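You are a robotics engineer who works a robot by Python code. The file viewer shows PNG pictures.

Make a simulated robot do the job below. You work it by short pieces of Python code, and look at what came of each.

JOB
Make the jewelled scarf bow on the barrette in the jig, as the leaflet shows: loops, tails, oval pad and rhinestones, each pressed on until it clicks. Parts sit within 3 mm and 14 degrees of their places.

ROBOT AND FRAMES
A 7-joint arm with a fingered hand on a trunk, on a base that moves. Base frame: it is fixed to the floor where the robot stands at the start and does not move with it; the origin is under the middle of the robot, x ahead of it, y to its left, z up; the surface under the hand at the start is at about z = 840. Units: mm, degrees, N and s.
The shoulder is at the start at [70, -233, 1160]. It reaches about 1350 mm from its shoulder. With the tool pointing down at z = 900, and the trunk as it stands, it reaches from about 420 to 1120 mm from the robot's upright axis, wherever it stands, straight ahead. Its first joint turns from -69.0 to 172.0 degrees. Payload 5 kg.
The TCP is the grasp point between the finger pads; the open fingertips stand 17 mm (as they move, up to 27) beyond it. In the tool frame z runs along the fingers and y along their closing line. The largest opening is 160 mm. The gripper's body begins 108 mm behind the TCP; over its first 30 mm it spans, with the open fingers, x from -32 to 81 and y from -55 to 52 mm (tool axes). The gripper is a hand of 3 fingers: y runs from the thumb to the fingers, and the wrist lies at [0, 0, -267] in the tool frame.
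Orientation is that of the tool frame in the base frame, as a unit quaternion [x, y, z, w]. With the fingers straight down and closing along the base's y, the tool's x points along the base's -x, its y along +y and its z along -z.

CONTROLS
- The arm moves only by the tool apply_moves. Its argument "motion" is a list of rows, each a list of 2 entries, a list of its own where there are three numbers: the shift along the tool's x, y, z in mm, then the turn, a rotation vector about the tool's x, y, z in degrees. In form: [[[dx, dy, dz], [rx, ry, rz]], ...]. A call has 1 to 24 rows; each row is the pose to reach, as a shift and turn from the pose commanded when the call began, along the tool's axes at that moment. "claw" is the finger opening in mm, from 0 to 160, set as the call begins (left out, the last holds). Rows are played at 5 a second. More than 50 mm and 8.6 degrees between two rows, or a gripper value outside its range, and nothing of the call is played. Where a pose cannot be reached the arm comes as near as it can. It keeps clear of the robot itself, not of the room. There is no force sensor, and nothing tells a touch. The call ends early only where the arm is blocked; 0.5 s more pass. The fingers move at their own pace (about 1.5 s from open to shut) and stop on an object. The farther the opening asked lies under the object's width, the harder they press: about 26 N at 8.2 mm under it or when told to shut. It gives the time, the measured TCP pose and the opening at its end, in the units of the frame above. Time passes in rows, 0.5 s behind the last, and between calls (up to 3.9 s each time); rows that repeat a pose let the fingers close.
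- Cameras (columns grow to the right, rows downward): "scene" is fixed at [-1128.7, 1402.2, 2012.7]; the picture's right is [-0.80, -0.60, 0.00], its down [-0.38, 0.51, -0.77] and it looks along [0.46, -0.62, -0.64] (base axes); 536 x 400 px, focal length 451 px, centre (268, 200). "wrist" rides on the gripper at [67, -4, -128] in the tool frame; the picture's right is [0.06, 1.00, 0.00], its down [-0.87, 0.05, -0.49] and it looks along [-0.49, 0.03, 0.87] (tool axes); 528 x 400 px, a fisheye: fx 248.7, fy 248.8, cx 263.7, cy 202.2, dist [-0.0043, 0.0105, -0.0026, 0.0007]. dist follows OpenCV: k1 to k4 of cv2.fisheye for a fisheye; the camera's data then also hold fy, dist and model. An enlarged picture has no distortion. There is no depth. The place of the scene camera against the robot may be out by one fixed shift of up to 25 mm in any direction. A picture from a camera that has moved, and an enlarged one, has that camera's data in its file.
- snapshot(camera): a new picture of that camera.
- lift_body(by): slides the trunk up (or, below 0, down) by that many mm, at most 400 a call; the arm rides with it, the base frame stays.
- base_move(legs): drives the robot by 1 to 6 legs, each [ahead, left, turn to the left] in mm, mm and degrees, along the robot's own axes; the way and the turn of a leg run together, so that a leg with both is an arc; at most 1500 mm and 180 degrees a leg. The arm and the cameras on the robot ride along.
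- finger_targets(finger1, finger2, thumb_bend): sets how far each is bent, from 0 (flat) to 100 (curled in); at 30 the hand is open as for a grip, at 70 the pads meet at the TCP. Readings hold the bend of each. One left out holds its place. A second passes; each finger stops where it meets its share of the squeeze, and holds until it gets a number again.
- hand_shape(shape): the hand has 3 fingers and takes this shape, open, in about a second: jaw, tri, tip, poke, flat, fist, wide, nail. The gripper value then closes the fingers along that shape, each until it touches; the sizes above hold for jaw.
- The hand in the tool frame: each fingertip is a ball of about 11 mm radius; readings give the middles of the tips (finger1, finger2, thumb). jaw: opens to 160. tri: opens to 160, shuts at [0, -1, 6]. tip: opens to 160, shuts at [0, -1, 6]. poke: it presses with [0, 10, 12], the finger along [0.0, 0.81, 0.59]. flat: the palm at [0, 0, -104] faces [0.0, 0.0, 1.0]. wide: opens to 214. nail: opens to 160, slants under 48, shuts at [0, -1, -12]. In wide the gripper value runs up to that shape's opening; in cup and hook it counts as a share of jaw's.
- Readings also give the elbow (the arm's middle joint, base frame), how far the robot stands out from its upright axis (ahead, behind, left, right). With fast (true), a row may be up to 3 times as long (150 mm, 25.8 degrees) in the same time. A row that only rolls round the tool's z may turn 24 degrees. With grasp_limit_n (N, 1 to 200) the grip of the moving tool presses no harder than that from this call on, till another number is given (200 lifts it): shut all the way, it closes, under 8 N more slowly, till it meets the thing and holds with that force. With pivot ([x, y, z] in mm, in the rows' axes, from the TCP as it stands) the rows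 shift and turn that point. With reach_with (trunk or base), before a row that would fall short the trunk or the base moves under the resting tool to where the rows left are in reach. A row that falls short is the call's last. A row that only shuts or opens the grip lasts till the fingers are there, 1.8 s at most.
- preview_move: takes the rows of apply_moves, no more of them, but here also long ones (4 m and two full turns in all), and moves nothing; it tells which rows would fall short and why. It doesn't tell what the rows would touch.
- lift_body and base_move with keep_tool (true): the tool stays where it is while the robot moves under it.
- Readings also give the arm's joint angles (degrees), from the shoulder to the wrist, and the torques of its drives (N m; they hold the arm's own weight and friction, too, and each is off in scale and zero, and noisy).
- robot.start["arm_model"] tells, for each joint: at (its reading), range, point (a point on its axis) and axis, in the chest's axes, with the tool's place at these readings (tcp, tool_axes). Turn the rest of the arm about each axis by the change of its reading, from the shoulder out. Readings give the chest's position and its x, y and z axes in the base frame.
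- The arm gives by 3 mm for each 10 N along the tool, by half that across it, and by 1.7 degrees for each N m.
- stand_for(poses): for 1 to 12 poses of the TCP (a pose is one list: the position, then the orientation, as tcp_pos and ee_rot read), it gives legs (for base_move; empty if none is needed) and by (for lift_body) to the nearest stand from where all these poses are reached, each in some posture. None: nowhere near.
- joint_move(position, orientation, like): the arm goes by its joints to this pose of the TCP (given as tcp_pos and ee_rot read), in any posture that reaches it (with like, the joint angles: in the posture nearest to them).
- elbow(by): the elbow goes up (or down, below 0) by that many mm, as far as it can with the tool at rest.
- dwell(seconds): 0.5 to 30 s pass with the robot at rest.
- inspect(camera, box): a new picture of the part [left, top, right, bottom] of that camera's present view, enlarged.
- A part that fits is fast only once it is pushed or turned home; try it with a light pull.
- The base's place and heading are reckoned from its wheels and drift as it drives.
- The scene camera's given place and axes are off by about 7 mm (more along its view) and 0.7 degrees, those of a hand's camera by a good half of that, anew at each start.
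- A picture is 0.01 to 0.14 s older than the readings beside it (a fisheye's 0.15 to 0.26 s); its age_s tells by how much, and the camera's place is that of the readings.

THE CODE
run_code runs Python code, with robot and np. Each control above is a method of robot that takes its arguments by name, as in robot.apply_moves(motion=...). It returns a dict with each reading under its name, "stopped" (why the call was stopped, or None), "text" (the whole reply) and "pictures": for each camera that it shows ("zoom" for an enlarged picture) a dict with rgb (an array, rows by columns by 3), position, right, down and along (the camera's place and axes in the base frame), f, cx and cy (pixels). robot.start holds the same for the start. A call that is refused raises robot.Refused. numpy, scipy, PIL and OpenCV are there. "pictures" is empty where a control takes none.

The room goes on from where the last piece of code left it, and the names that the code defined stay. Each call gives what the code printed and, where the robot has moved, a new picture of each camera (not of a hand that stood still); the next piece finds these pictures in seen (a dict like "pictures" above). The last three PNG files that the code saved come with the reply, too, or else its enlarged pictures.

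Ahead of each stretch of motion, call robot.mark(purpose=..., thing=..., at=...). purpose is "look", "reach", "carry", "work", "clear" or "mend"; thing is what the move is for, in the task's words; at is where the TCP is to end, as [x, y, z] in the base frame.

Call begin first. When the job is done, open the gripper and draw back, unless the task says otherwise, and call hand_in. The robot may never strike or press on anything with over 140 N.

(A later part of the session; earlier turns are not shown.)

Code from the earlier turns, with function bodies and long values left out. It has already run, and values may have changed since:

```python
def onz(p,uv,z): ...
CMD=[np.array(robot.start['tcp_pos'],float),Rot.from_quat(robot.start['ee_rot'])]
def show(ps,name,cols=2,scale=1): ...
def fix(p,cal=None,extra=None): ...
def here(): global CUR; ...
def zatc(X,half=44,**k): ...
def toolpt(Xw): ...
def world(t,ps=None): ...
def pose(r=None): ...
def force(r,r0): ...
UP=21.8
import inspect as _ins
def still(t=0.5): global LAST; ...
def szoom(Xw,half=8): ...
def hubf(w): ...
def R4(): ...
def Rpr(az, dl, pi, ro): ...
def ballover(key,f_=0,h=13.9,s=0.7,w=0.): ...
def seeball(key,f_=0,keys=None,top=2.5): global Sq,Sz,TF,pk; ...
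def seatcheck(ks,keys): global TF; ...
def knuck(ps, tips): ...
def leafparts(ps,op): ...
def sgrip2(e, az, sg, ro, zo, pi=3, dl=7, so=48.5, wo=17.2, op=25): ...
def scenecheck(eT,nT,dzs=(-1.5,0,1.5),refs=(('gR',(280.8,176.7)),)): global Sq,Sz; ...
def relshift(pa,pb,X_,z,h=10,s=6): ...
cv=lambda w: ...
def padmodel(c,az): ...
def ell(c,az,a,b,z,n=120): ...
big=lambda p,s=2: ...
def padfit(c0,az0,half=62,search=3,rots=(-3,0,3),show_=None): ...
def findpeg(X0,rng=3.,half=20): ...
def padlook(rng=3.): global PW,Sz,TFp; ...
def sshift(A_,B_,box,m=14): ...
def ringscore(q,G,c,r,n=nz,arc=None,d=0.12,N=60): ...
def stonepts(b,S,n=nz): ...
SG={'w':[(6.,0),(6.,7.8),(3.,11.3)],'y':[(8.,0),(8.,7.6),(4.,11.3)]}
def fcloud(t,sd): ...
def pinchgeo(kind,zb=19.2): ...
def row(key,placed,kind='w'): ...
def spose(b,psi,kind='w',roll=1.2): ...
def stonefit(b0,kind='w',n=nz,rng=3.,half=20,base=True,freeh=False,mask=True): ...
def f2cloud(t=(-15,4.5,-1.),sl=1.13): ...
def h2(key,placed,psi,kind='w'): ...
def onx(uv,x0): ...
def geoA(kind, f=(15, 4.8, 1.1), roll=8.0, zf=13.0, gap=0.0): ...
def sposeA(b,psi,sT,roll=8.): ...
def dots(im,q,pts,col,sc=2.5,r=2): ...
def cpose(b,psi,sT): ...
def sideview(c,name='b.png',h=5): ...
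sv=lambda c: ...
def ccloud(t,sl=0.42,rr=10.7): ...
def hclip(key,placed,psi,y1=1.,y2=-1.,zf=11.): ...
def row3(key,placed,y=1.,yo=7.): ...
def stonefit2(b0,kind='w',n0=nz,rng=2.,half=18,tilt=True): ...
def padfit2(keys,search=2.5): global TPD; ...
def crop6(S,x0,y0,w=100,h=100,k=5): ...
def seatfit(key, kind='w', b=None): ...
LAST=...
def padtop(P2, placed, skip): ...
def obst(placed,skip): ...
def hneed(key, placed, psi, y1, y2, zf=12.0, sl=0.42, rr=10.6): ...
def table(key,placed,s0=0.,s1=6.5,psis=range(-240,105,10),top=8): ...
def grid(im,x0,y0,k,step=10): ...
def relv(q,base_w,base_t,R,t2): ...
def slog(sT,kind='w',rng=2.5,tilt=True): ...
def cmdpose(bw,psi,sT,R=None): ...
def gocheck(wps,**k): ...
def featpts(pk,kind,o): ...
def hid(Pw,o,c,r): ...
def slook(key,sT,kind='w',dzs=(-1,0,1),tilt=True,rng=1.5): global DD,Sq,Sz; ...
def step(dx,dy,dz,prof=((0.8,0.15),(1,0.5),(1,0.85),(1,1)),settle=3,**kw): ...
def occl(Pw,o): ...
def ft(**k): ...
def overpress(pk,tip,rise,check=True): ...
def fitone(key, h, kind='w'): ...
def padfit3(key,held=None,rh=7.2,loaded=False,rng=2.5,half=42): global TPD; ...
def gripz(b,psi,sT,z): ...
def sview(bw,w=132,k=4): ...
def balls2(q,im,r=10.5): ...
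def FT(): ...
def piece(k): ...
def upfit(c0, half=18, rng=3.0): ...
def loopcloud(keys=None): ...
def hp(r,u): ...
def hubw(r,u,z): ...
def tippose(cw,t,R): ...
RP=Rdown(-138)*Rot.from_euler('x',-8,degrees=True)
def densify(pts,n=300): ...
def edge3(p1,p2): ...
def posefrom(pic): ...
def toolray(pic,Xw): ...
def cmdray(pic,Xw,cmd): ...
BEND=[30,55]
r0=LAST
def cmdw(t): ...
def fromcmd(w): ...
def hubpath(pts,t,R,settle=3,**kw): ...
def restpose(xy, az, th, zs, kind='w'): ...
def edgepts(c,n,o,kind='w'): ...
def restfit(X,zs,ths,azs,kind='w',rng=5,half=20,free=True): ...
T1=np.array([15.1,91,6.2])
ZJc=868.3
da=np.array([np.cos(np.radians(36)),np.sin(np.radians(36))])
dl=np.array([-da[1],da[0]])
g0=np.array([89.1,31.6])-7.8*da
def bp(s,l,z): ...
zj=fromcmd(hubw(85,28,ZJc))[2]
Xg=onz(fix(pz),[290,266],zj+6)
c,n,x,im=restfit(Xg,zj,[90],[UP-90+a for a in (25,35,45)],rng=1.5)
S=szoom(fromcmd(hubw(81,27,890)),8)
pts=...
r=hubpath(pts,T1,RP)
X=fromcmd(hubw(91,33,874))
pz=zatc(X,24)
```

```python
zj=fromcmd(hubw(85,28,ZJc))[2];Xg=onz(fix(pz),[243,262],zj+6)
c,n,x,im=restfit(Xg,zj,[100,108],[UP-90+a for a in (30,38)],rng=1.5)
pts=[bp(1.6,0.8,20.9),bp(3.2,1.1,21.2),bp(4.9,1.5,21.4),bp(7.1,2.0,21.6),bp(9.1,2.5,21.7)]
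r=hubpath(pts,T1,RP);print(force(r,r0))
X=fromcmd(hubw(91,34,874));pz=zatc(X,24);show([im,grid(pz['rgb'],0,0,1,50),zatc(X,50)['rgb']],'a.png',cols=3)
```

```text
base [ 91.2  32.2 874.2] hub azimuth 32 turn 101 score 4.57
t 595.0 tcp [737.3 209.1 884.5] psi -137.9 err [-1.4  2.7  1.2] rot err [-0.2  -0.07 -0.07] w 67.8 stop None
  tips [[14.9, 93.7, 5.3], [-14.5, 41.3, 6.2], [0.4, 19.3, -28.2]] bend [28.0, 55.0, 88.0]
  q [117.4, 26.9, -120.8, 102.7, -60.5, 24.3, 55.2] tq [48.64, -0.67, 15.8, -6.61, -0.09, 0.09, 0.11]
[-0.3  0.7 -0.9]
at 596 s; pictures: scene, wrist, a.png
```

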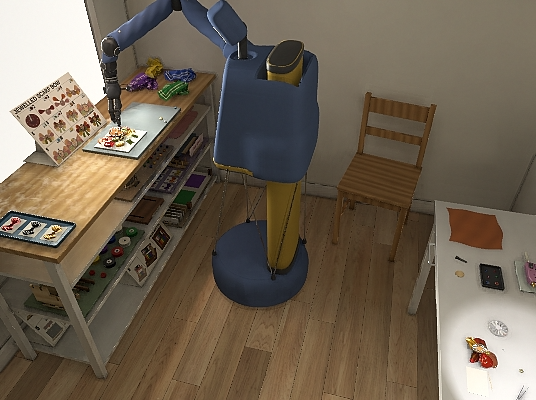

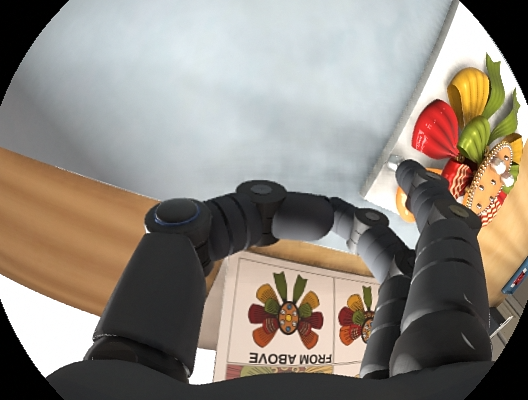

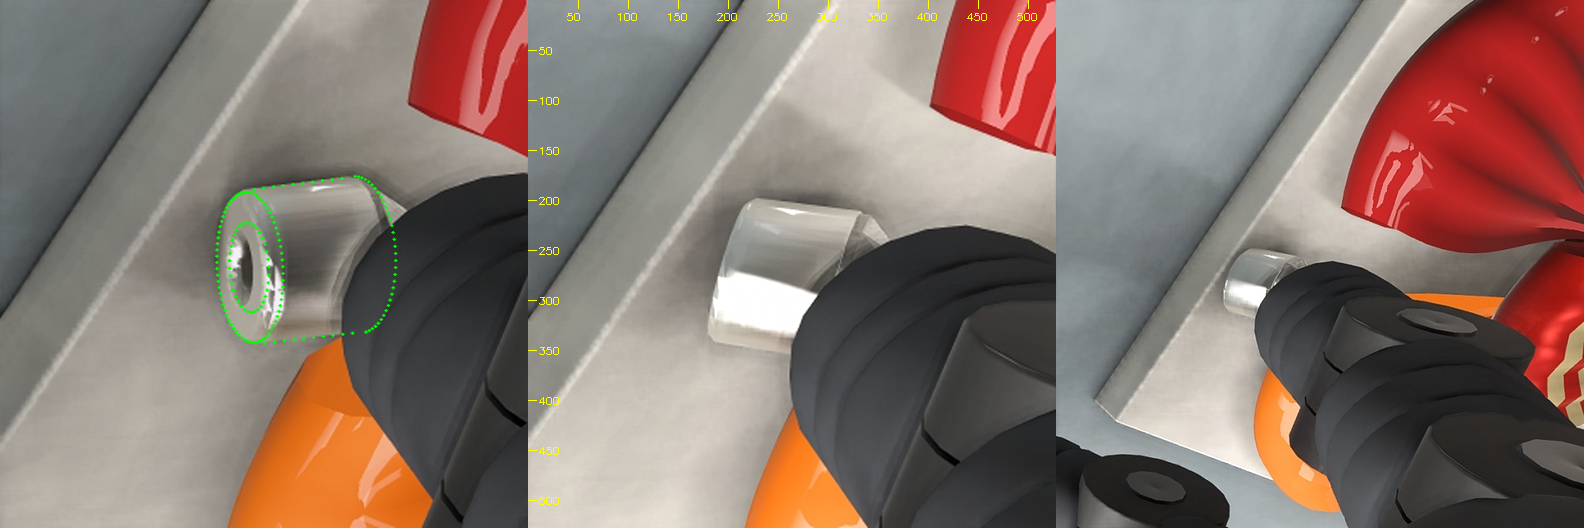

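```python
zj=fromcmd(hubw(85,28,ZJc))[2];Xg=onz(fix(pz),[200,272],zj+4.5)
c,n,x,im=restfit(Xg,zj,[125,135],[UP-90+a for a in (30,42)],rng=1.5,half=18)
P_=stonepts(c,SG['w'],n);print('rim contact',hubf(cmdw(toolpt(P_[P_[:,2].argmin()]))))
print('jig edge',[hubf(cmdw(toolpt(onz(fix(pz),uv,zj)))) for uv in ((3,470),(150,235),(300,8))])
show([im],'a.png')
```

```text
base [ 97.6  36.6 872.4] hub azimuth 41 turn 138 score 3.76
rim contact [ 94.3  33.7 868.3]
jig edge [array([ 96.6,  58.4, 868.4]), array([ 98. ,  35.8, 868.4]), array([ 98.6,  16.2, 868.3])]
at 596 s; pictures: a.png
```

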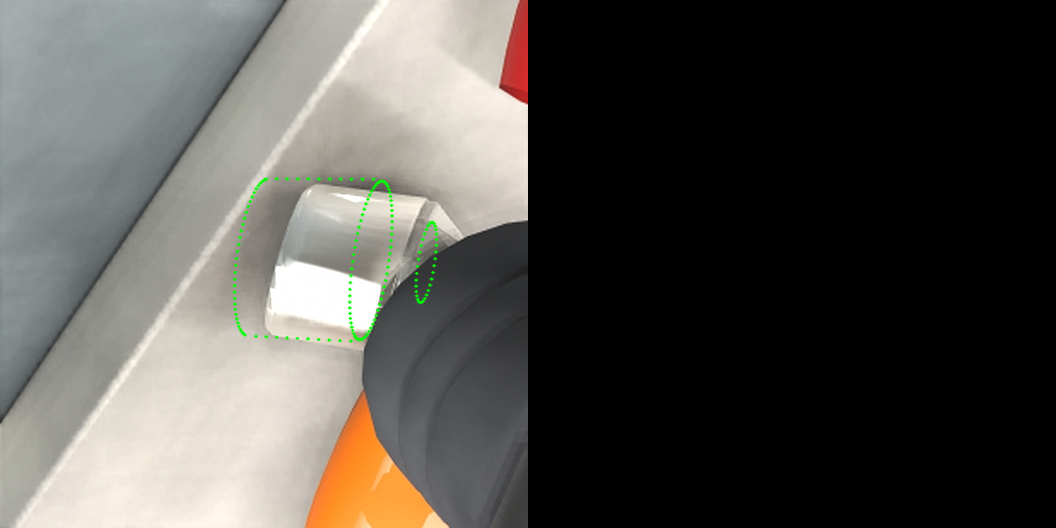

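```python
p18=zatc(Xg,18);Xg2=onz(fix(p18),[291,261],zj+4.3)
c,n,x,im=restfit(Xg2,zj,[128,136,144],[UP-90+a for a in (25,35,45)],rng=0.7,half=18)
P_=stonepts(c,SG['w'],n);print('rim contact',hubf(cmdw(toolpt(P_[P_[:,2].argmin()]))),'ball',hubf(cmdw([15,93.5,5.3])))
show([im],'a.png')
```

```text
base [ 93.6  35.4 871.8] hub azimuth 31 turn 145 score 3.94
rim contact [ 89.5  32.8 868.3] ball [ 86.4  33.7 891.2]
at 596 s; pictures: a.png
```

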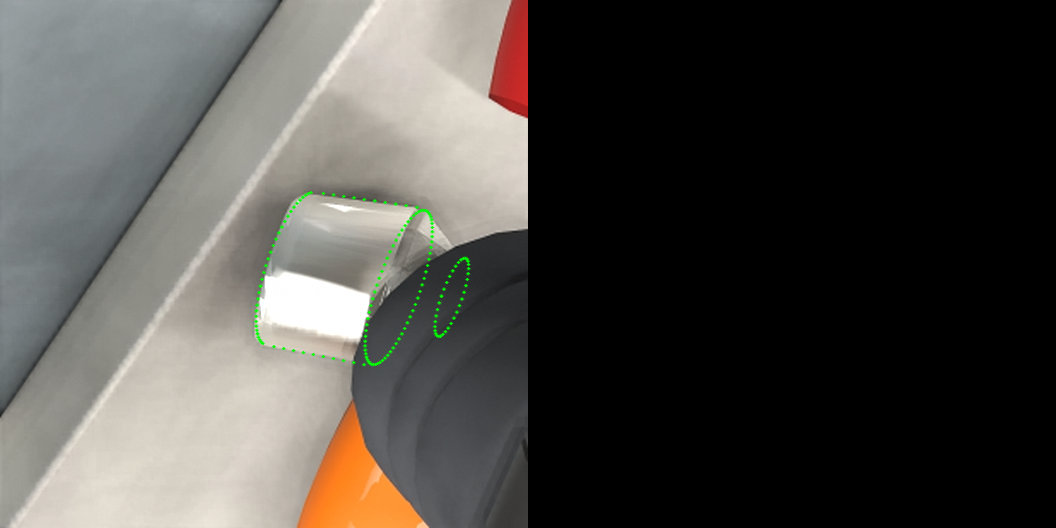

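```python
pts=[bp(10.3,2.9,22.0),bp(11.3,3.2,22.6),bp(11.6,3.3,23.4),bp(11.4,3.3,24.4),bp(10.5,3.2,26),bp(8,3,30),bp(4,2,34)]
r=hubpath(pts,T1,RP);print(force(r,r0))
X=fromcmd(hubw(94,36,874));pz=zatc(X,24);show([grid(pz['rgb'],0,0,1,50),zatc(X,50)['rgb'],szoom(X,10)['rgb']],'a.png',cols=3)
```

```text
t 598.7 tcp [735.2 212.1 894. ] psi -138.1 err [ 1.1  3.4 -1.6] rot err [ 0.06 -0.11  0.07] w 64.9 stop None
  tips [[15.1, 90.3, 6.5], [-14.5, 41.3, 6.2], [0.3, 18.6, -23.7]] bend [30.0, 55.0, 90.0]
  q [118.0, 26.8, -120.2, 102.9, -61.2, 24.8, 55.7] tq [48.11, -2.05, 16.24, -6.65, 0.15, 0.41, 0.08]
[ 0.5 -0.5 -0.6]
at 599 s; pictures: scene, wrist, a.png
```

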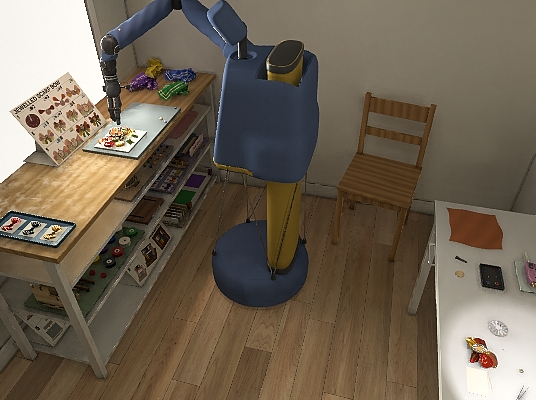

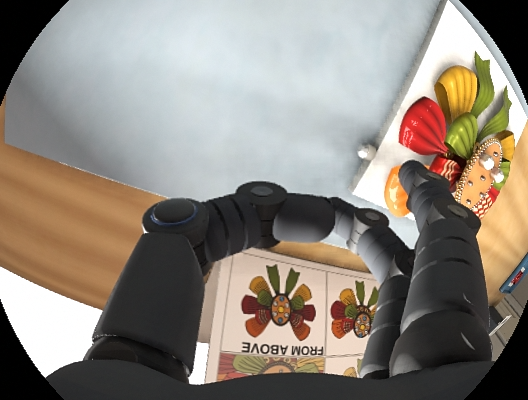

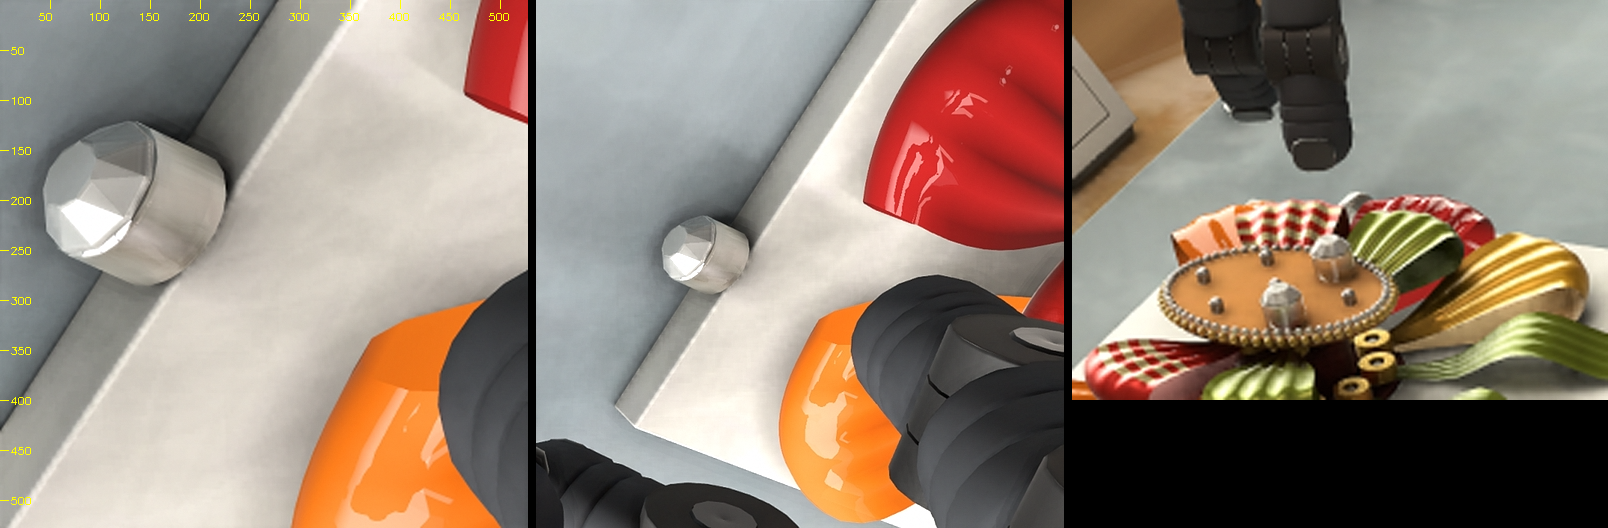

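```python
ZTc=858.6
zt=fromcmd(hubw(104,36,ZTc))[2];zj=fromcmd(hubw(96,36,ZJc))[2];Xg=onz(fix(pz),[178,215],zt+6)
c,n,x,im=restfit(Xg,zt,[90],[UP-90+a for a in (170,185,200,215)],rng=2.1,half=18,free=False)
print('jig top edge',[hubf(cmdw(toolpt(onz(fix(pz),uv,zj)))) for uv in ((28,500),(165,300),(355,12))],'foot',[hubf(cmdw(toolpt(onz(fix(pz),uv,zt)))) for uv in ((3,425),(85,295),(280,3))])
show([im],'a.png')
```

```text
base [ 96.2  34.5 864.6] hub azimuth -180 turn 90 score 5.81
jig top edge [array([ 95.4,  61. , 868.2]), array([ 95. ,  40.4, 868.3]), array([ 95. ,  14.2, 868.4])] foot [array([ 95.1,  57.6, 858.5]), array([ 95.2,  43.8, 858.6]), array([ 94.5,  15.6, 858.6])]
at 599 s; pictures: a.png
```

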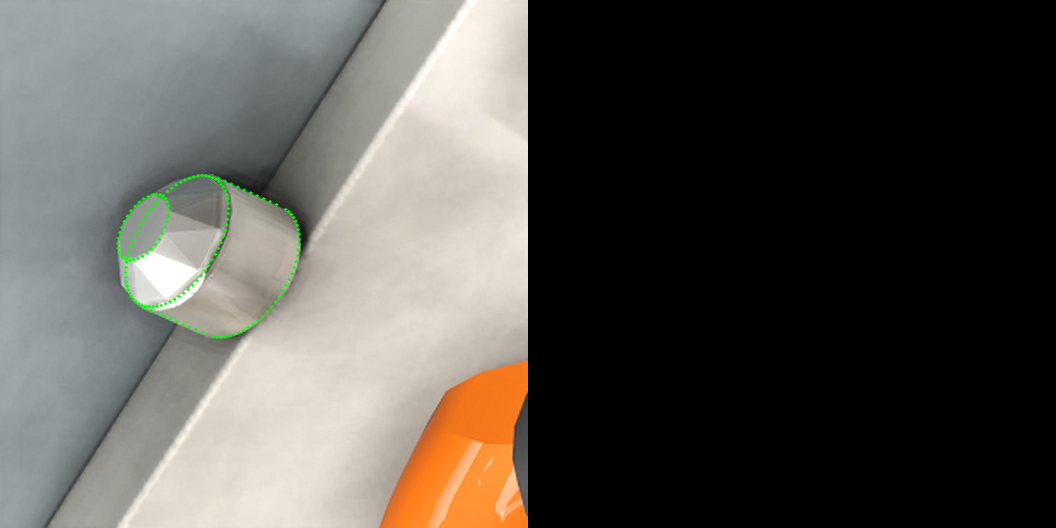

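```python
robot.mark(purpose='mend',thing='third white rhinestone: roll it over until it stands on its base',at=list(np.round(tippose(hubw(108,34.5,881),T1,RP)[0],1)))
pts=[(89.5,32.5,895),(90.5,33.3,886),(90.8,33.6,881),(91.0,33.8,879.0),(92,34.1,878.7),(93.5,34.4,879.0),(95,34.5,879.6),(97,34.5,880.2),(99,34.5,880.6),(101,34.5,880.7)]
r=hubpath(pts,T1,RP);print(force(r,r0))
X=fromcmd(hubw(105,35,864));pz=zatc(X,24);show([grid(pz['rgb'],0,0,1,50),zatc(X,50)['rgb'],szoom(X+[0,0,10],8)['rgb']],'a.png',cols=3)
```

```text
t 601.8 tcp [744.1 198.9 873.7] psi -138.1 err [ 0.8  3.9 -0.3] rot err [ 0.06 -0.11  0.07] w 65.3 stop None
  tips [[14.9, 91.6, 7.6], [-14.5, 41.3, 6.2], [0.3, 19.4, -26.0]] bend [30.0, 55.0, 88.0]
  q [116.9, 27.8, -121.5, 102.9, -60.2, 23.5, 54.4] tq [48.28, -3.1, 16.96, -6.02, 0.21, 0.27, 0.09]
[ 0.3 -0.9 -0.6]
at 602 s; pictures: scene, wrist, a.png
```

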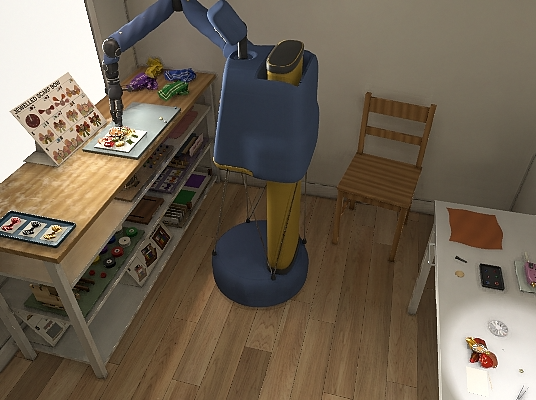

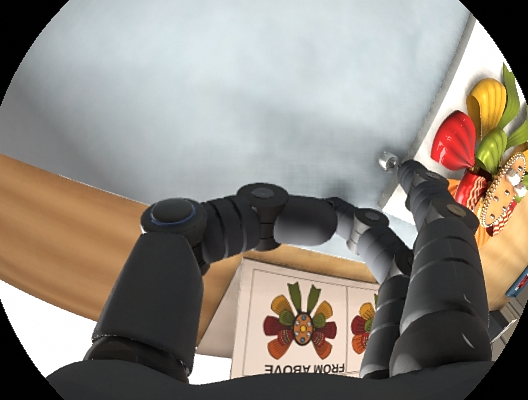

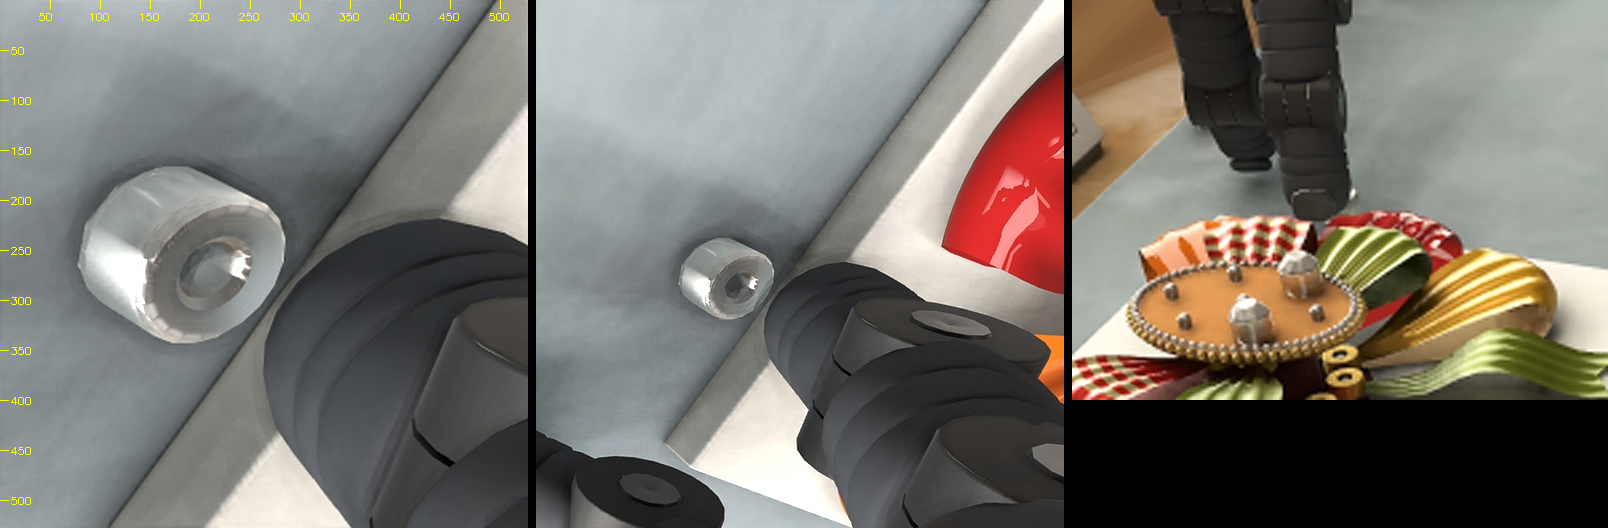

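```python
zt=fromcmd(hubw(113,35,ZTc))[2]
c4,s,im=upfit(onz(fix(pz),[213,272],zt+11.3),rng=1.5);h=hubf(cmdw(toolpt(c4)));print(h,s)
x_,u_=h[0],h[1]
pts=[(x_-11.8,u_,879.5),(x_-11.5,u_,878.2)]+[(x_-10.5+k,u_,z) for k,z in ((0,878.1),(1.5,878.7),(3,879.4),(5,880.1),(7,880.6),(9,880.8),(11,880.8),(13,880.8),(15,880.8),(17,880.8),(18,880.8))]+[(x_+4,u_,884),(x_-1,u_,886)]
r=hubpath(pts,T1,RP);print(force(r,r0))
X=fromcmd(hubw(x_+12,u_,864));pz=zatc(X,24);show([im,grid(pz['rgb'],0,0,1,50),zatc(X,50)['rgb']],'a.png',cols=3)
```

```text
[113.2  35.4 869.9] 15.118429
t 605.9 tcp [748.1 187.5 877.9] psi -138.1 err [-0.2  2.5 -1.4] rot err [ 0.06 -0.11  0.07] w 65.8 stop None
  tips [[16.0, 90.1, 5.7], [-14.5, 41.3, 6.2], [0.3, 18.8, -27.9]] bend [30.0, 55.0, 88.0]
  q [117.8, 28.5, -122.2, 103.1, -60.2, 24.1, 53.7] tq [47.78, -1.8, 17.05, -5.57, 0.02, 0.07, 0.11]
[-0.  -0.2 -0. ]
at 606 s; pictures: scene, wrist, a.png
```

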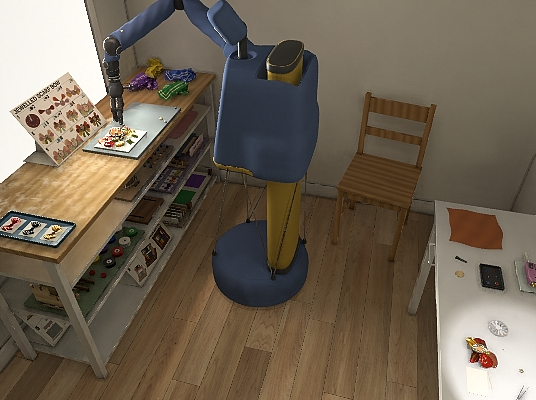

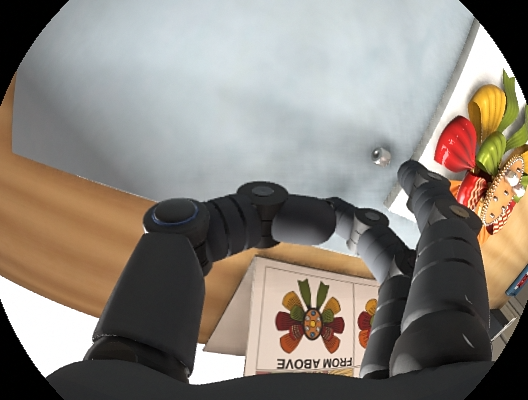

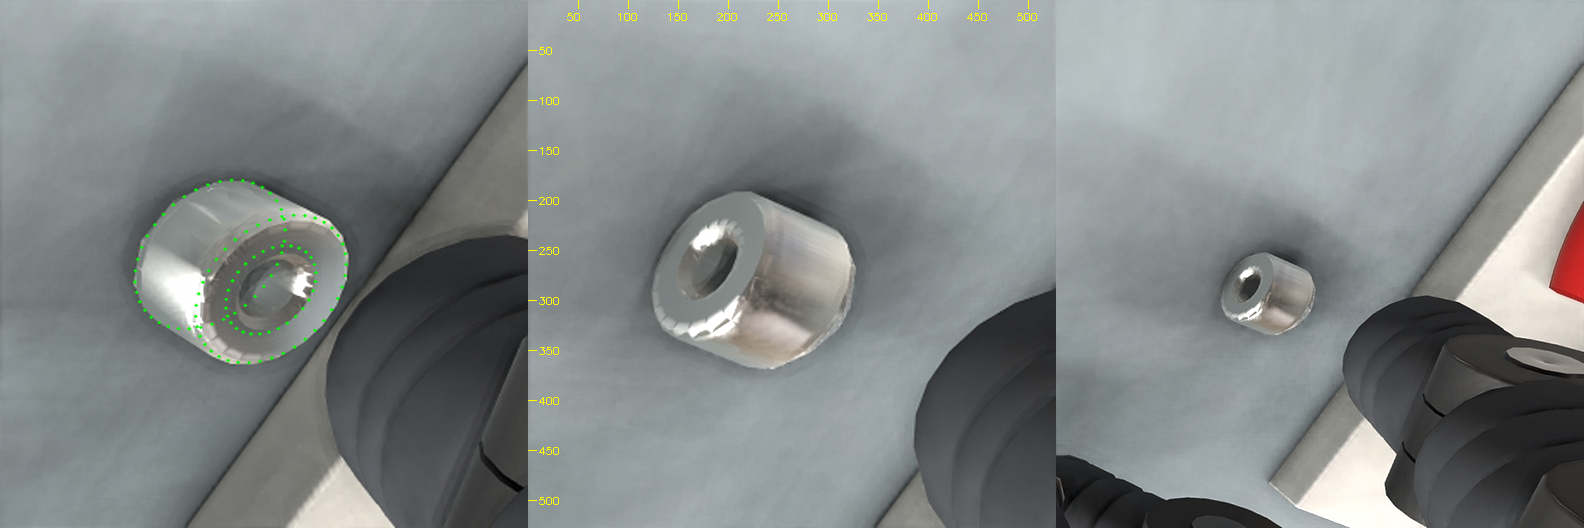

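```python
zt=fromcmd(hubw(125,35,ZTc))[2]
c,n,x,im=restfit(onz(fix(pz),[183,264],zt+6),zt,[90],[UP-90+a for a in (-10,0,10)],rng=1.5,half=18,free=False)
h=hubf(cmdw(toolpt(c)));az=np.radians(x[2]-(UP-90));da=np.array([np.cos(az),np.sin(az)]);print(h,np.degrees(az))
def sp(s,z):return (*(h[:2]+s*da),ZTc+z-0.7)
pts=[sp(-20.5,22),sp(-21.5,17),sp(-21.3,14),sp(-20.3,13.6),sp(-19.2,14.8),sp(-18.2,15.9),sp(-17,17),sp(-15.8,18),sp(-14.5,18.9),sp(-13.2,19.7),sp(-11.5,20.5),sp(-9.8,21.2),sp(-8,21.7),sp(-6.5,22.2),sp(-6.5,24),sp(-10,28)]
r=hubpath(pts,T1,RP);print(force(r,r0))
X=fromcmd(hubw(h[0]+6,h[1],864));pz=zatc(X,24);show([im,grid(pz['rgb'],0,0,1,50),zatc(X,50)['rgb']],'a.png',cols=3)
```

```text
base [131.1  36.6 864.6] hub azimuth 2 turn 90 score 5.72
[131.1  36.6 864.6] 1.6671532001663678
t 610.2 tcp [751.7 178.9 878.7] psi -138.1 err [-0.8  1.9 -0.5] rot err [ 0.06 -0.11  0.07] w 64.9 stop None
  tips [[16.0, 90.1, 5.7], [-15.3, 34.4, 9.8], [0.4, 19.3, -25.7]] bend [30.0, 57.0, 89.0]
  q [117.7, 29.4, -122.0, 103.2, -60.8, 23.9, 52.8] tq [46.82, -2.79, 15.96, -4.77, -0.11, 0.25, 0.18]
[ 0.8 -0.3  1.4]
at 610 s; pictures: scene, wrist, a.png
```

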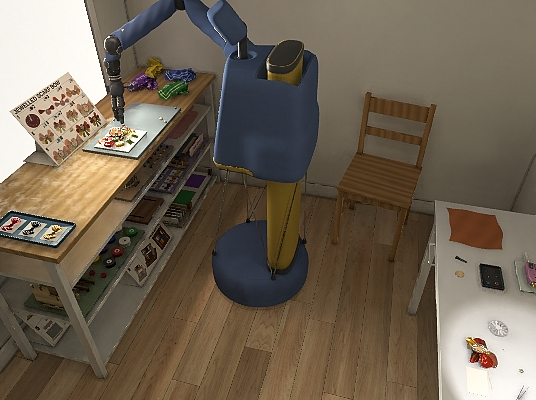

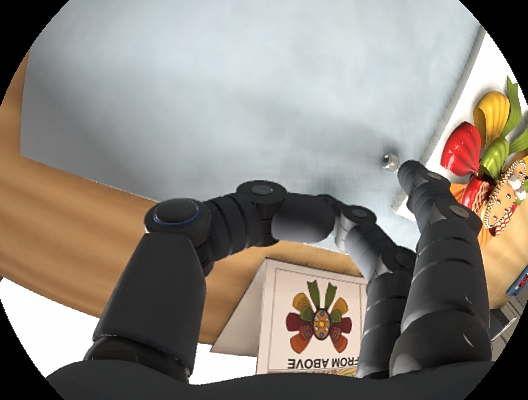

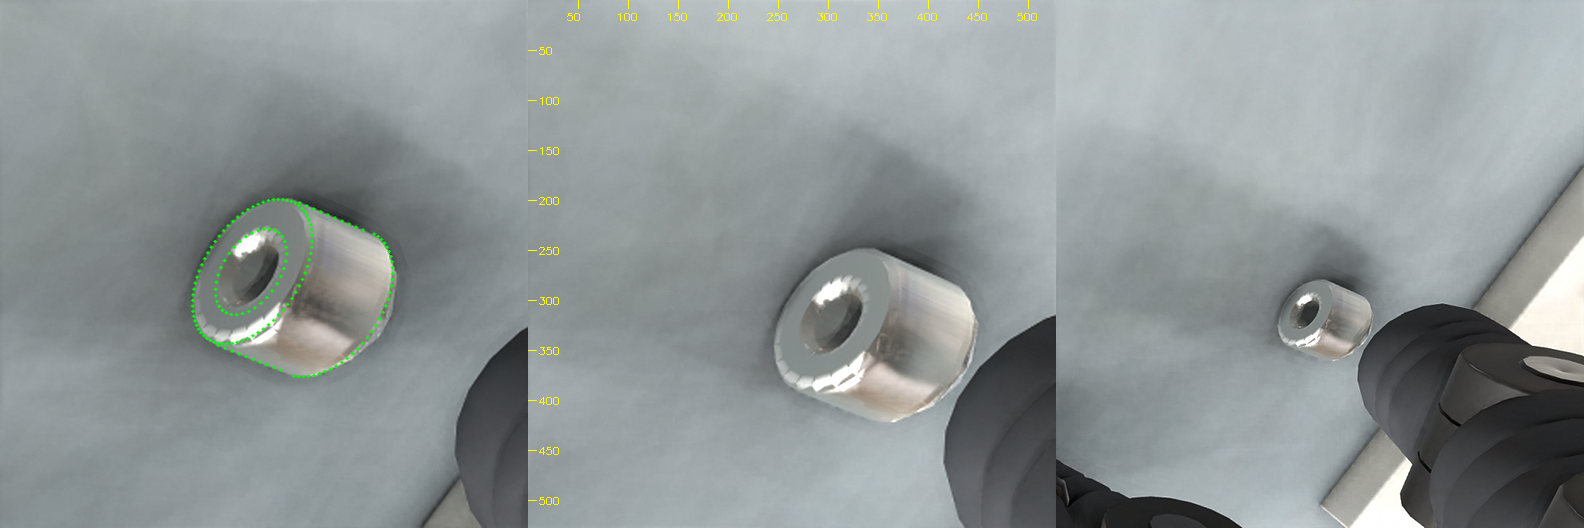

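```python
zt=fromcmd(hubw(130,35,ZTc))[2]
c,n,x,im=restfit(onz(fix(pz),[304,315],zt+6),zt,[90],[UP-90+a for a in (-10,0,10)],rng=1.5,half=18,free=False)
p=zatc(world([15,91,6]),22);show([im,balls2(fix(p),p['rgb'].copy()),szoom(world([0,60,0]),10)['rgb']],'a.png',cols=3)
```

```text
base [130.5  37.3 864.6] hub azimuth 2 turn 90 score 5.69
at 610 s; pictures: a.png
```

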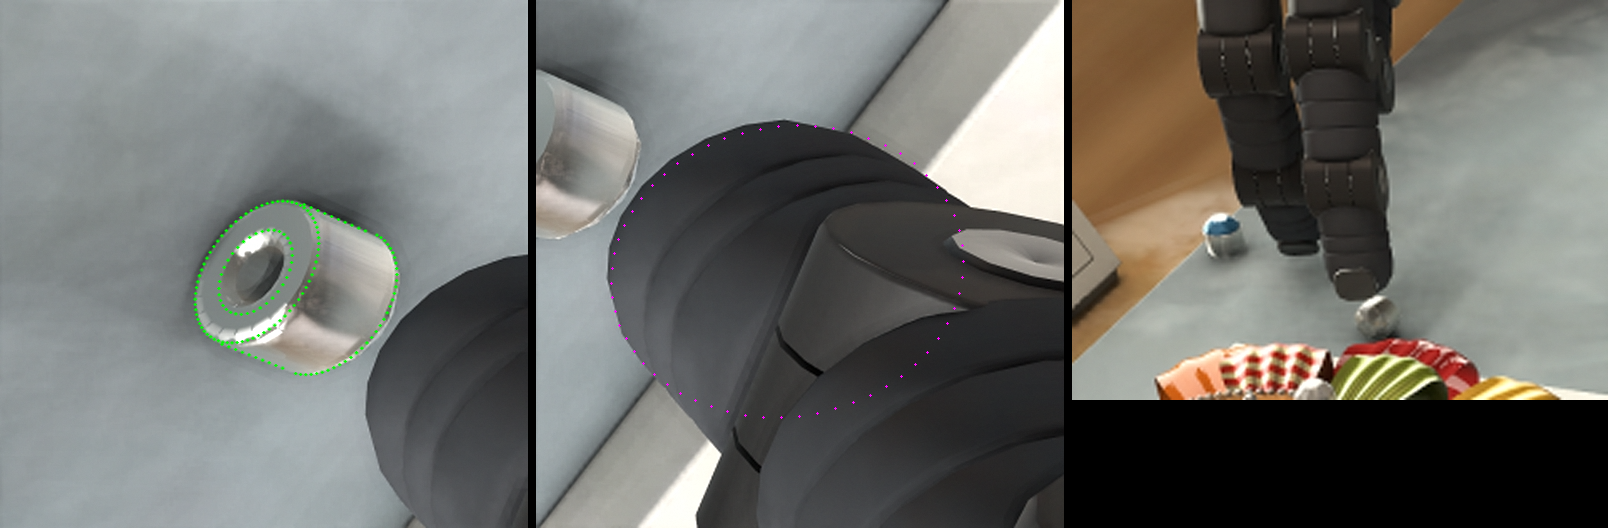

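```python
print(BEND, CMD)
s=robot.snapshot(camera='wrist'); print(s['text'])
from PIL import Image
Image.fromarray(s['pictures']['wrist']['rgb']).resize((1056,800),Image.LANCZOS).save('w.png')
s2=robot.snapshot(camera='scene')
Image.fromarray(s2['pictures']['scene']['rgb']).resize((1072,800),Image.LANCZOS).save('s.png')
```

```text
[30, 55] [array([752.48383286, 177.03504267, 879.18090984]), Rotation.from_matrix(array([[-7.43144825e-01, -6.62618673e-01, -9.31249814e-02],
                            [-6.69130606e-01,  7.35912591e-01,  1.03425770e-01],
                            [-6.93889390e-18,  1.39173101e-01, -9.90268069e-01]]))]
taken
at 610 s; pictures: w.png, s.png
```

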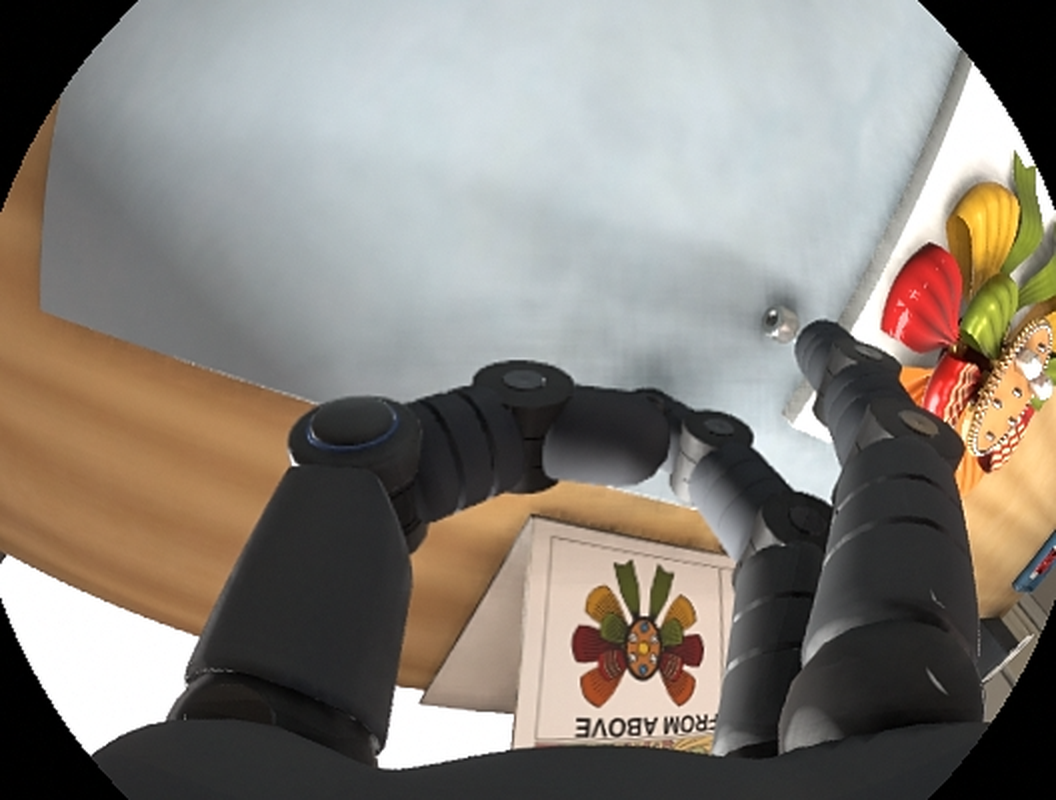

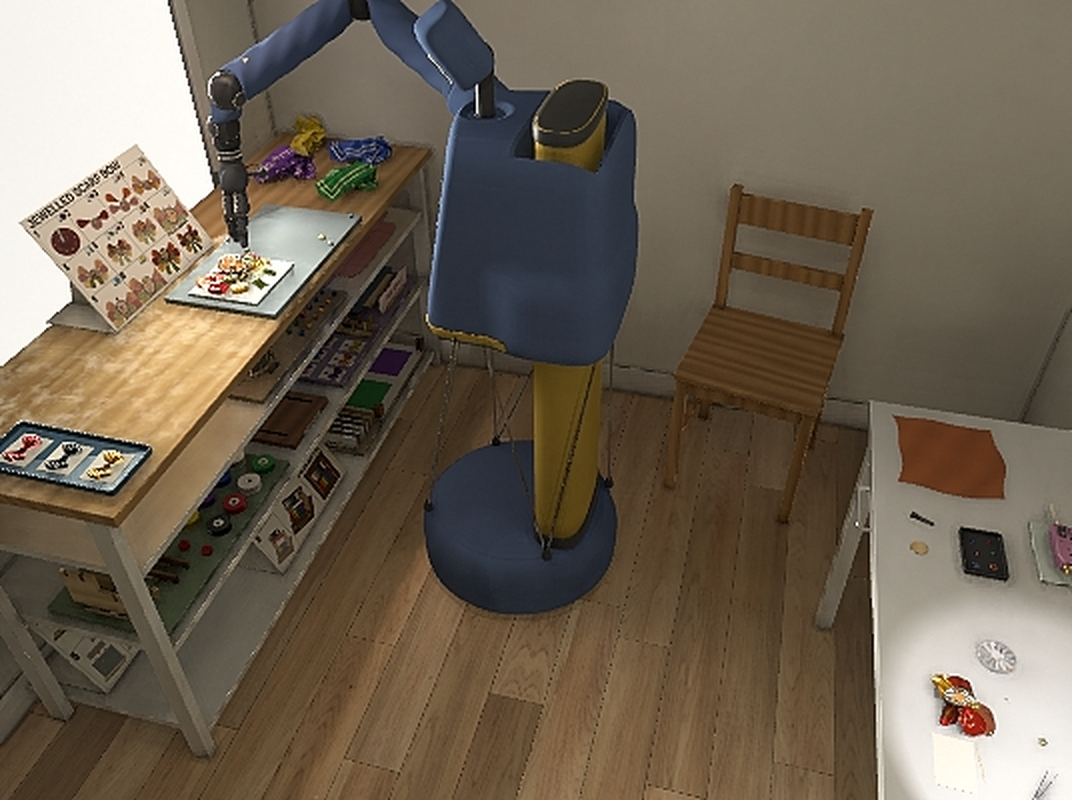

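```python
here()
X=fromcmd(hubw(130.5,37.3,ZTc+6))
zs=fromcmd(hubw(130.5,37.3,ZTc))[2]
c,n,x,iv=restfit(X,zs,[90],[UP-90+a for a in (-15,0,15)],rng=3,free=False)
show([iv],'a.png')
print(hubf(cmdw(T1)),ZTc,np.array(LAST['fingertips']))
```

```text
base [130.5  37.2 864.6] hub azimuth 1 turn 90 score 5.61
[121.1  36.3 885.9] 858.6 [[ 16.   90.1   5.7]
 [-15.3  34.4   9.8]
 [  0.4  19.3 -25.7]]
at 610 s; pictures: a.png
```

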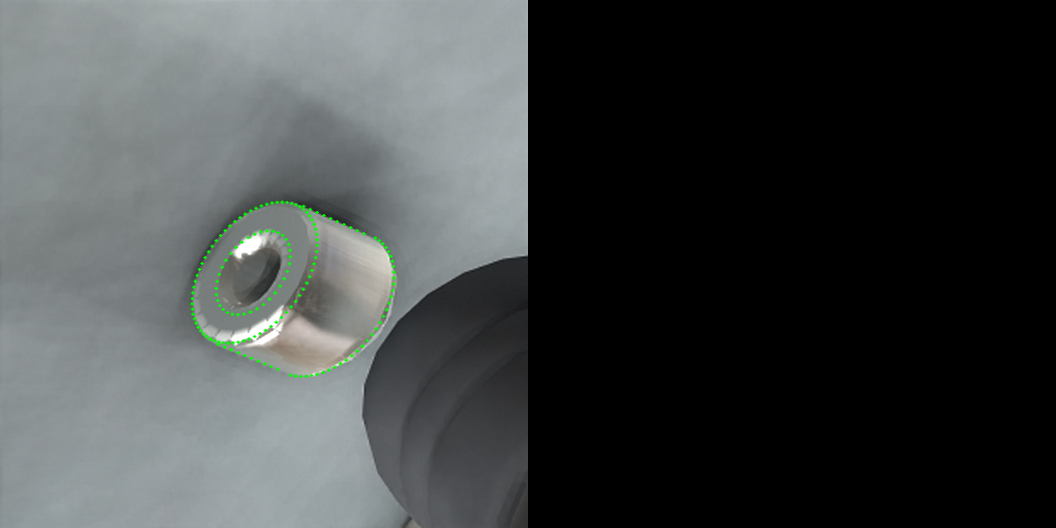

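```python
robot.mark(purpose='mend',thing='dropped white rhinestone: stand it upright',at=list(map(float,tippose(hubw(131.7,37.4,ZTc+21.7),T1,RP)[0])))
r=ft(finger2=33)
print(r['fingertips'],r['bend'])
R0=r
r=hubpath([(117.5,37.2,ZTc+25),(116.5,37.3,ZTc+22.3),(116.7,37.3,ZTc+20.7),(119.7,37.35,ZTc+20.5),(122.7,37.4,ZTc+20.6),(125.2,37.45,ZTc+21.0),(127.6,37.5,ZTc+21.4)],T1,RP,settle=2)
print(r['fingertips'],r['bend'],force(r,R0))
X=fromcmd(hubw(132.5,37.3,ZTc+5))
zs=fromcmd(hubw(130.5,37.3,ZTc))[2]
c,n,x,iv=restfit(X,zs,[90,105,120,135,150],[UP-90+a for a in (-15,0,15)],rng=3,free=True)
show([iv,zatc(X,20)['rgb']],'a.png')
```

```text
t 611.5 tcp [751.7 178.9 878.7] psi -138.1 err [-0.8  1.9 -0.5] rot err [ 0.06 -0.11  0.07] w 63.5 stop None
  tips [[16.0, 90.1, 5.7], [-14.6, 83.2, 6.6], [-0.5, 17.4, -16.4]] bend [30.0, 33.0, 85.0]
  q [117.7, 29.4, -122.0, 103.2, -60.8, 23.9, 52.8] tq [46.72, -2.06, 16.92, -7.22, 0.05, 0.16, 0.08]
[[16.0, 90.1, 5.7], [-14.6, 83.2, 6.6], [-0.5, 17.4, -16.4]] [30.0, 33.0, 85.0]
t 613.8 tcp [754.8 174.6 873.7] psi -138.1 err [-1.2  3.2  0.4] rot err [-0.05 -0.15  0.07] w 66.9 stop None
  tips [[14.5, 94.2, 4.9], [-15.6, 85.4, 7.2], [-0.6, 16.2, -14.7]] bend [28.0, 33.0, 85.0]
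  q [117.7, 29.6, -122.8, 103.1, -60.1, 23.8, 52.4] tq [48.6, -2.75, 16.31, -5.77, -0.14, 0.19, 0.21]
[[14.5, 94.2, 4.9], [-15.6, 85.4, 7.2], [-0.6, 16.2, -14.7]] [28.0, 33.0, 85.0] [ 0.8  0.6 -1.7]
base [131.9  37.9 864.6] hub azimuth 3 turn 94 score 6.04
at 614 s; pictures: scene, wrist, a.png
```

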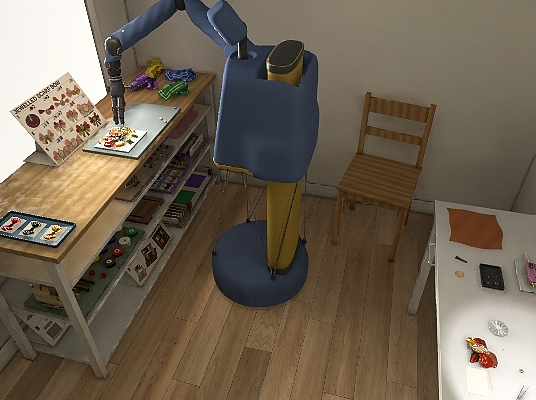

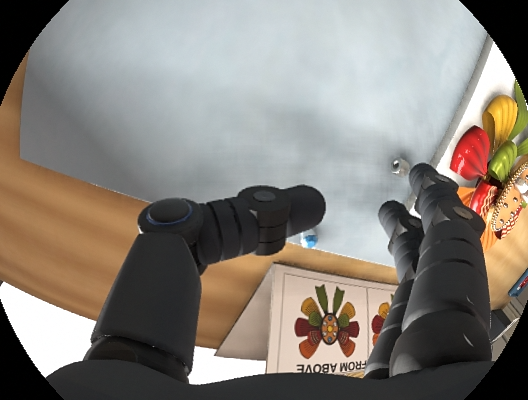

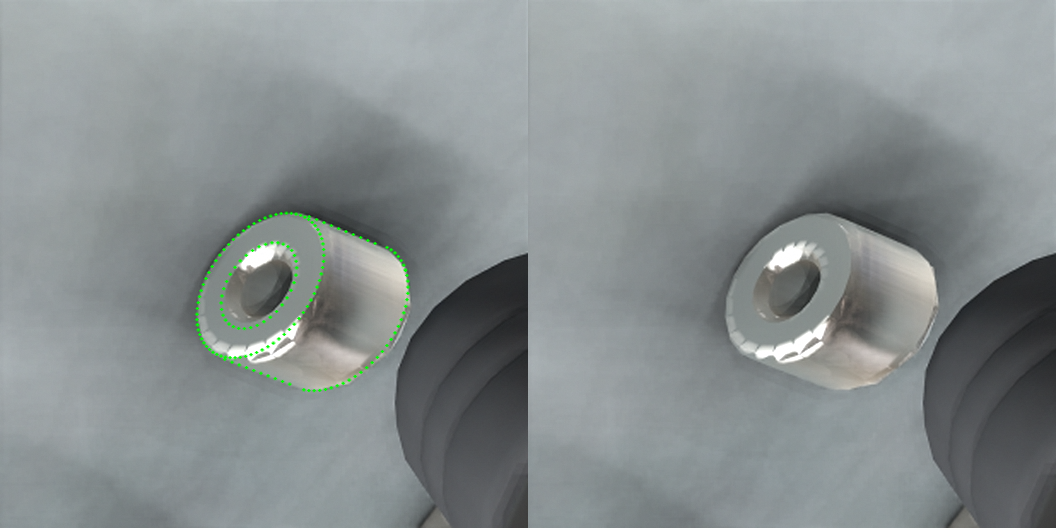

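```python
still(0.5) if False else here()
p=zatc(X,30);q=fix(p);im=p['rgb'].copy();im=(255*(im/255.)**0.6).astype(np.uint8)
c,n,x,iv=restfit(X,zs,[90,100,110],[UP-90+a for a in (-10,0,10)],rng=3,free=True)
show([balls2(q,im.copy()),iv],'a.png')
t=np.array(LAST['fingertips'][0]);print('ball',hubf(cmdw(t)),'pose-based',hubf(world(t)))
print('stone pose-based',hubf(c))
g=c+7.8*n;print('ball minus girdle centre',hubf(world(t))-hubf(g))
```

```text
base [131.9  37.8 864.6] hub azimuth 2 turn 94 score 6.08
ball [124.6  37.  881.7] pose-based [125.9  36.6 881.6]
stone pose-based [133.1  37.5 864.4]
ball minus girdle centre [ 0.5 -0.6 16.6]
at 614 s; pictures: a.png
```

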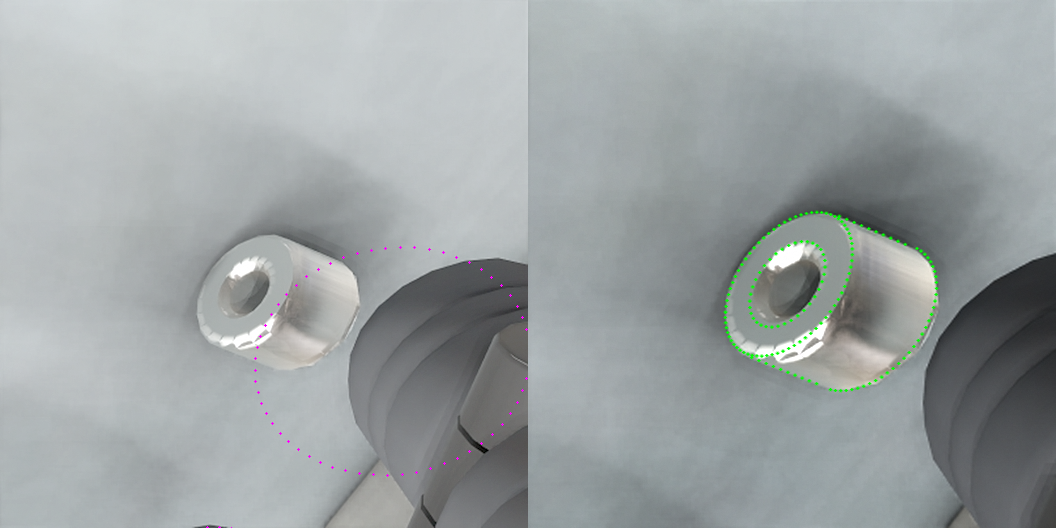

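```python
FTO=[np.array(t) for t in LAST['fingertips'][:2]]
p=zatc(world([5,88,10]),45);q=fix(p);im=p['rgb'].copy();im=(255*(im/255.)**0.5).astype(np.uint8)
show([balls2(q,im.copy()),szoom(hubw(128,37,868),35)['rgb'] if False else im],'a.png');FTO=None
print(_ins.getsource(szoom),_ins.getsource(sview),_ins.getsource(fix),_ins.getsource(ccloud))
```

```text
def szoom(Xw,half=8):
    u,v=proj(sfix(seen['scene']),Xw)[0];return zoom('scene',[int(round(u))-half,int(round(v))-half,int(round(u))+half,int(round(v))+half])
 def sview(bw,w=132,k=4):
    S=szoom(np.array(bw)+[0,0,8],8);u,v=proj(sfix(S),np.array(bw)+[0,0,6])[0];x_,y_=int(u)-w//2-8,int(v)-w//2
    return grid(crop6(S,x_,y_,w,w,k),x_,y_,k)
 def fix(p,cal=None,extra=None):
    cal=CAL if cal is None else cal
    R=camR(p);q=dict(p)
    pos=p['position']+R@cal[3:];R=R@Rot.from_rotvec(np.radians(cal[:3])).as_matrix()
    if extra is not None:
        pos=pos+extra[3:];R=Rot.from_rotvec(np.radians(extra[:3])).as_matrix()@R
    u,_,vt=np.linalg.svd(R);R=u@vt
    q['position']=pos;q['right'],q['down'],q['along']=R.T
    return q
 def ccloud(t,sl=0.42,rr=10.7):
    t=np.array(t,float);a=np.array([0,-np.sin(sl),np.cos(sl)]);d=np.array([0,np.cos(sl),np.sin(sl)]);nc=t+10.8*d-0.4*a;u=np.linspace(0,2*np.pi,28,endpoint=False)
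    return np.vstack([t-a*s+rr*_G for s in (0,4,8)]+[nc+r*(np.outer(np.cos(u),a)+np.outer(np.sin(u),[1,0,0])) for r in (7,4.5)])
at 614 s; pictures: a.png
```

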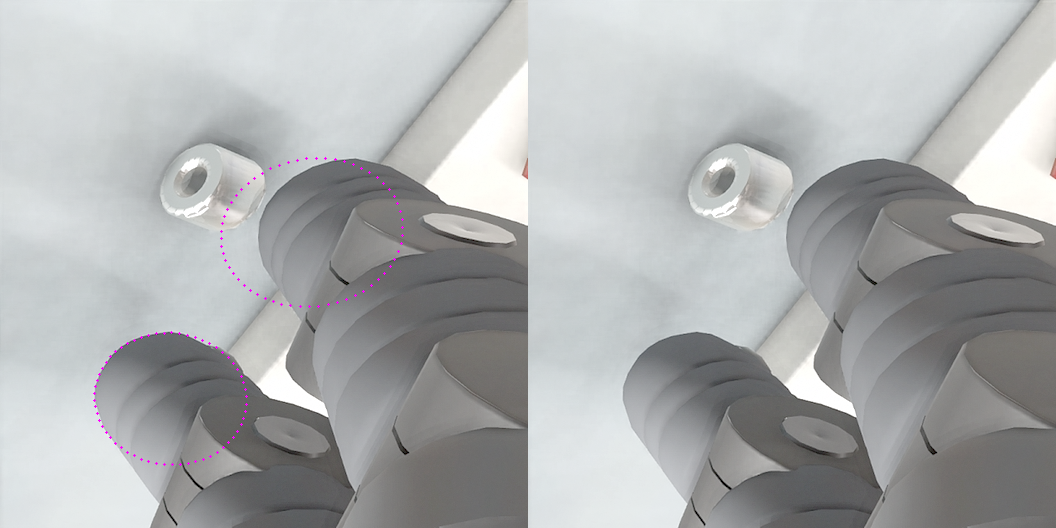

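```python
still(0.5);print(LAST['text'])
FTO=[np.array(t) for t in LAST['fingertips'][:2]]
p=zatc(world([5,88,10]),45);q=fix(p);im=p['rgb'].copy();im=(255*(im/255.)**0.5).astype(np.uint8)
c,n,x,iv=restfit(X,zs,[90,100,110],[UP-90+a for a in (-10,0,10)],rng=3,free=True)
show([balls2(q,im.copy()),iv],'a.png');FTO=None
```

```text
time: 614.3
tcp_pos: [754.9, 174.7, 873.8]
ee_rot: [-0.357, 0.932, 0.066, -0.024]
gripper_width: 64.6
shape: fingers
bend: [30.0, 33.0, 85.0]
fingertips: [[14.9, 91.1, 6.1], [-15.6, 85.4, 7.2], [-0.6, 16.2, -14.7]]
joint angles: [117.7, 29.6, -122.8, 103.1, -60.2, 23.8, 52.4]
joint torques: [48.54, -0.94, 15.7, -6.88, 0.1, 0.33, -0.02]
elbow: [668.3, -255.5, 1376.6]
trunk travel left (down, up): [-549.0, 391.0]
robot x, y, heading: [-4.1, 0.6, 21.4]
stands out: [837.0, 280.0, 280.0, 583.0]
chest position: [6.7, -2.0, 1158.5]
chest axes: [[0.9304, 0.3665, -0.0048], [-0.3665, 0.9304, 0.0033], [0.0057, -0.0013, 1.0]]
base [132.2  36.4 864.5] hub azimuth -0 turn 95 score 5.05
at 614 s; pictures: scene, wrist, a.png
```

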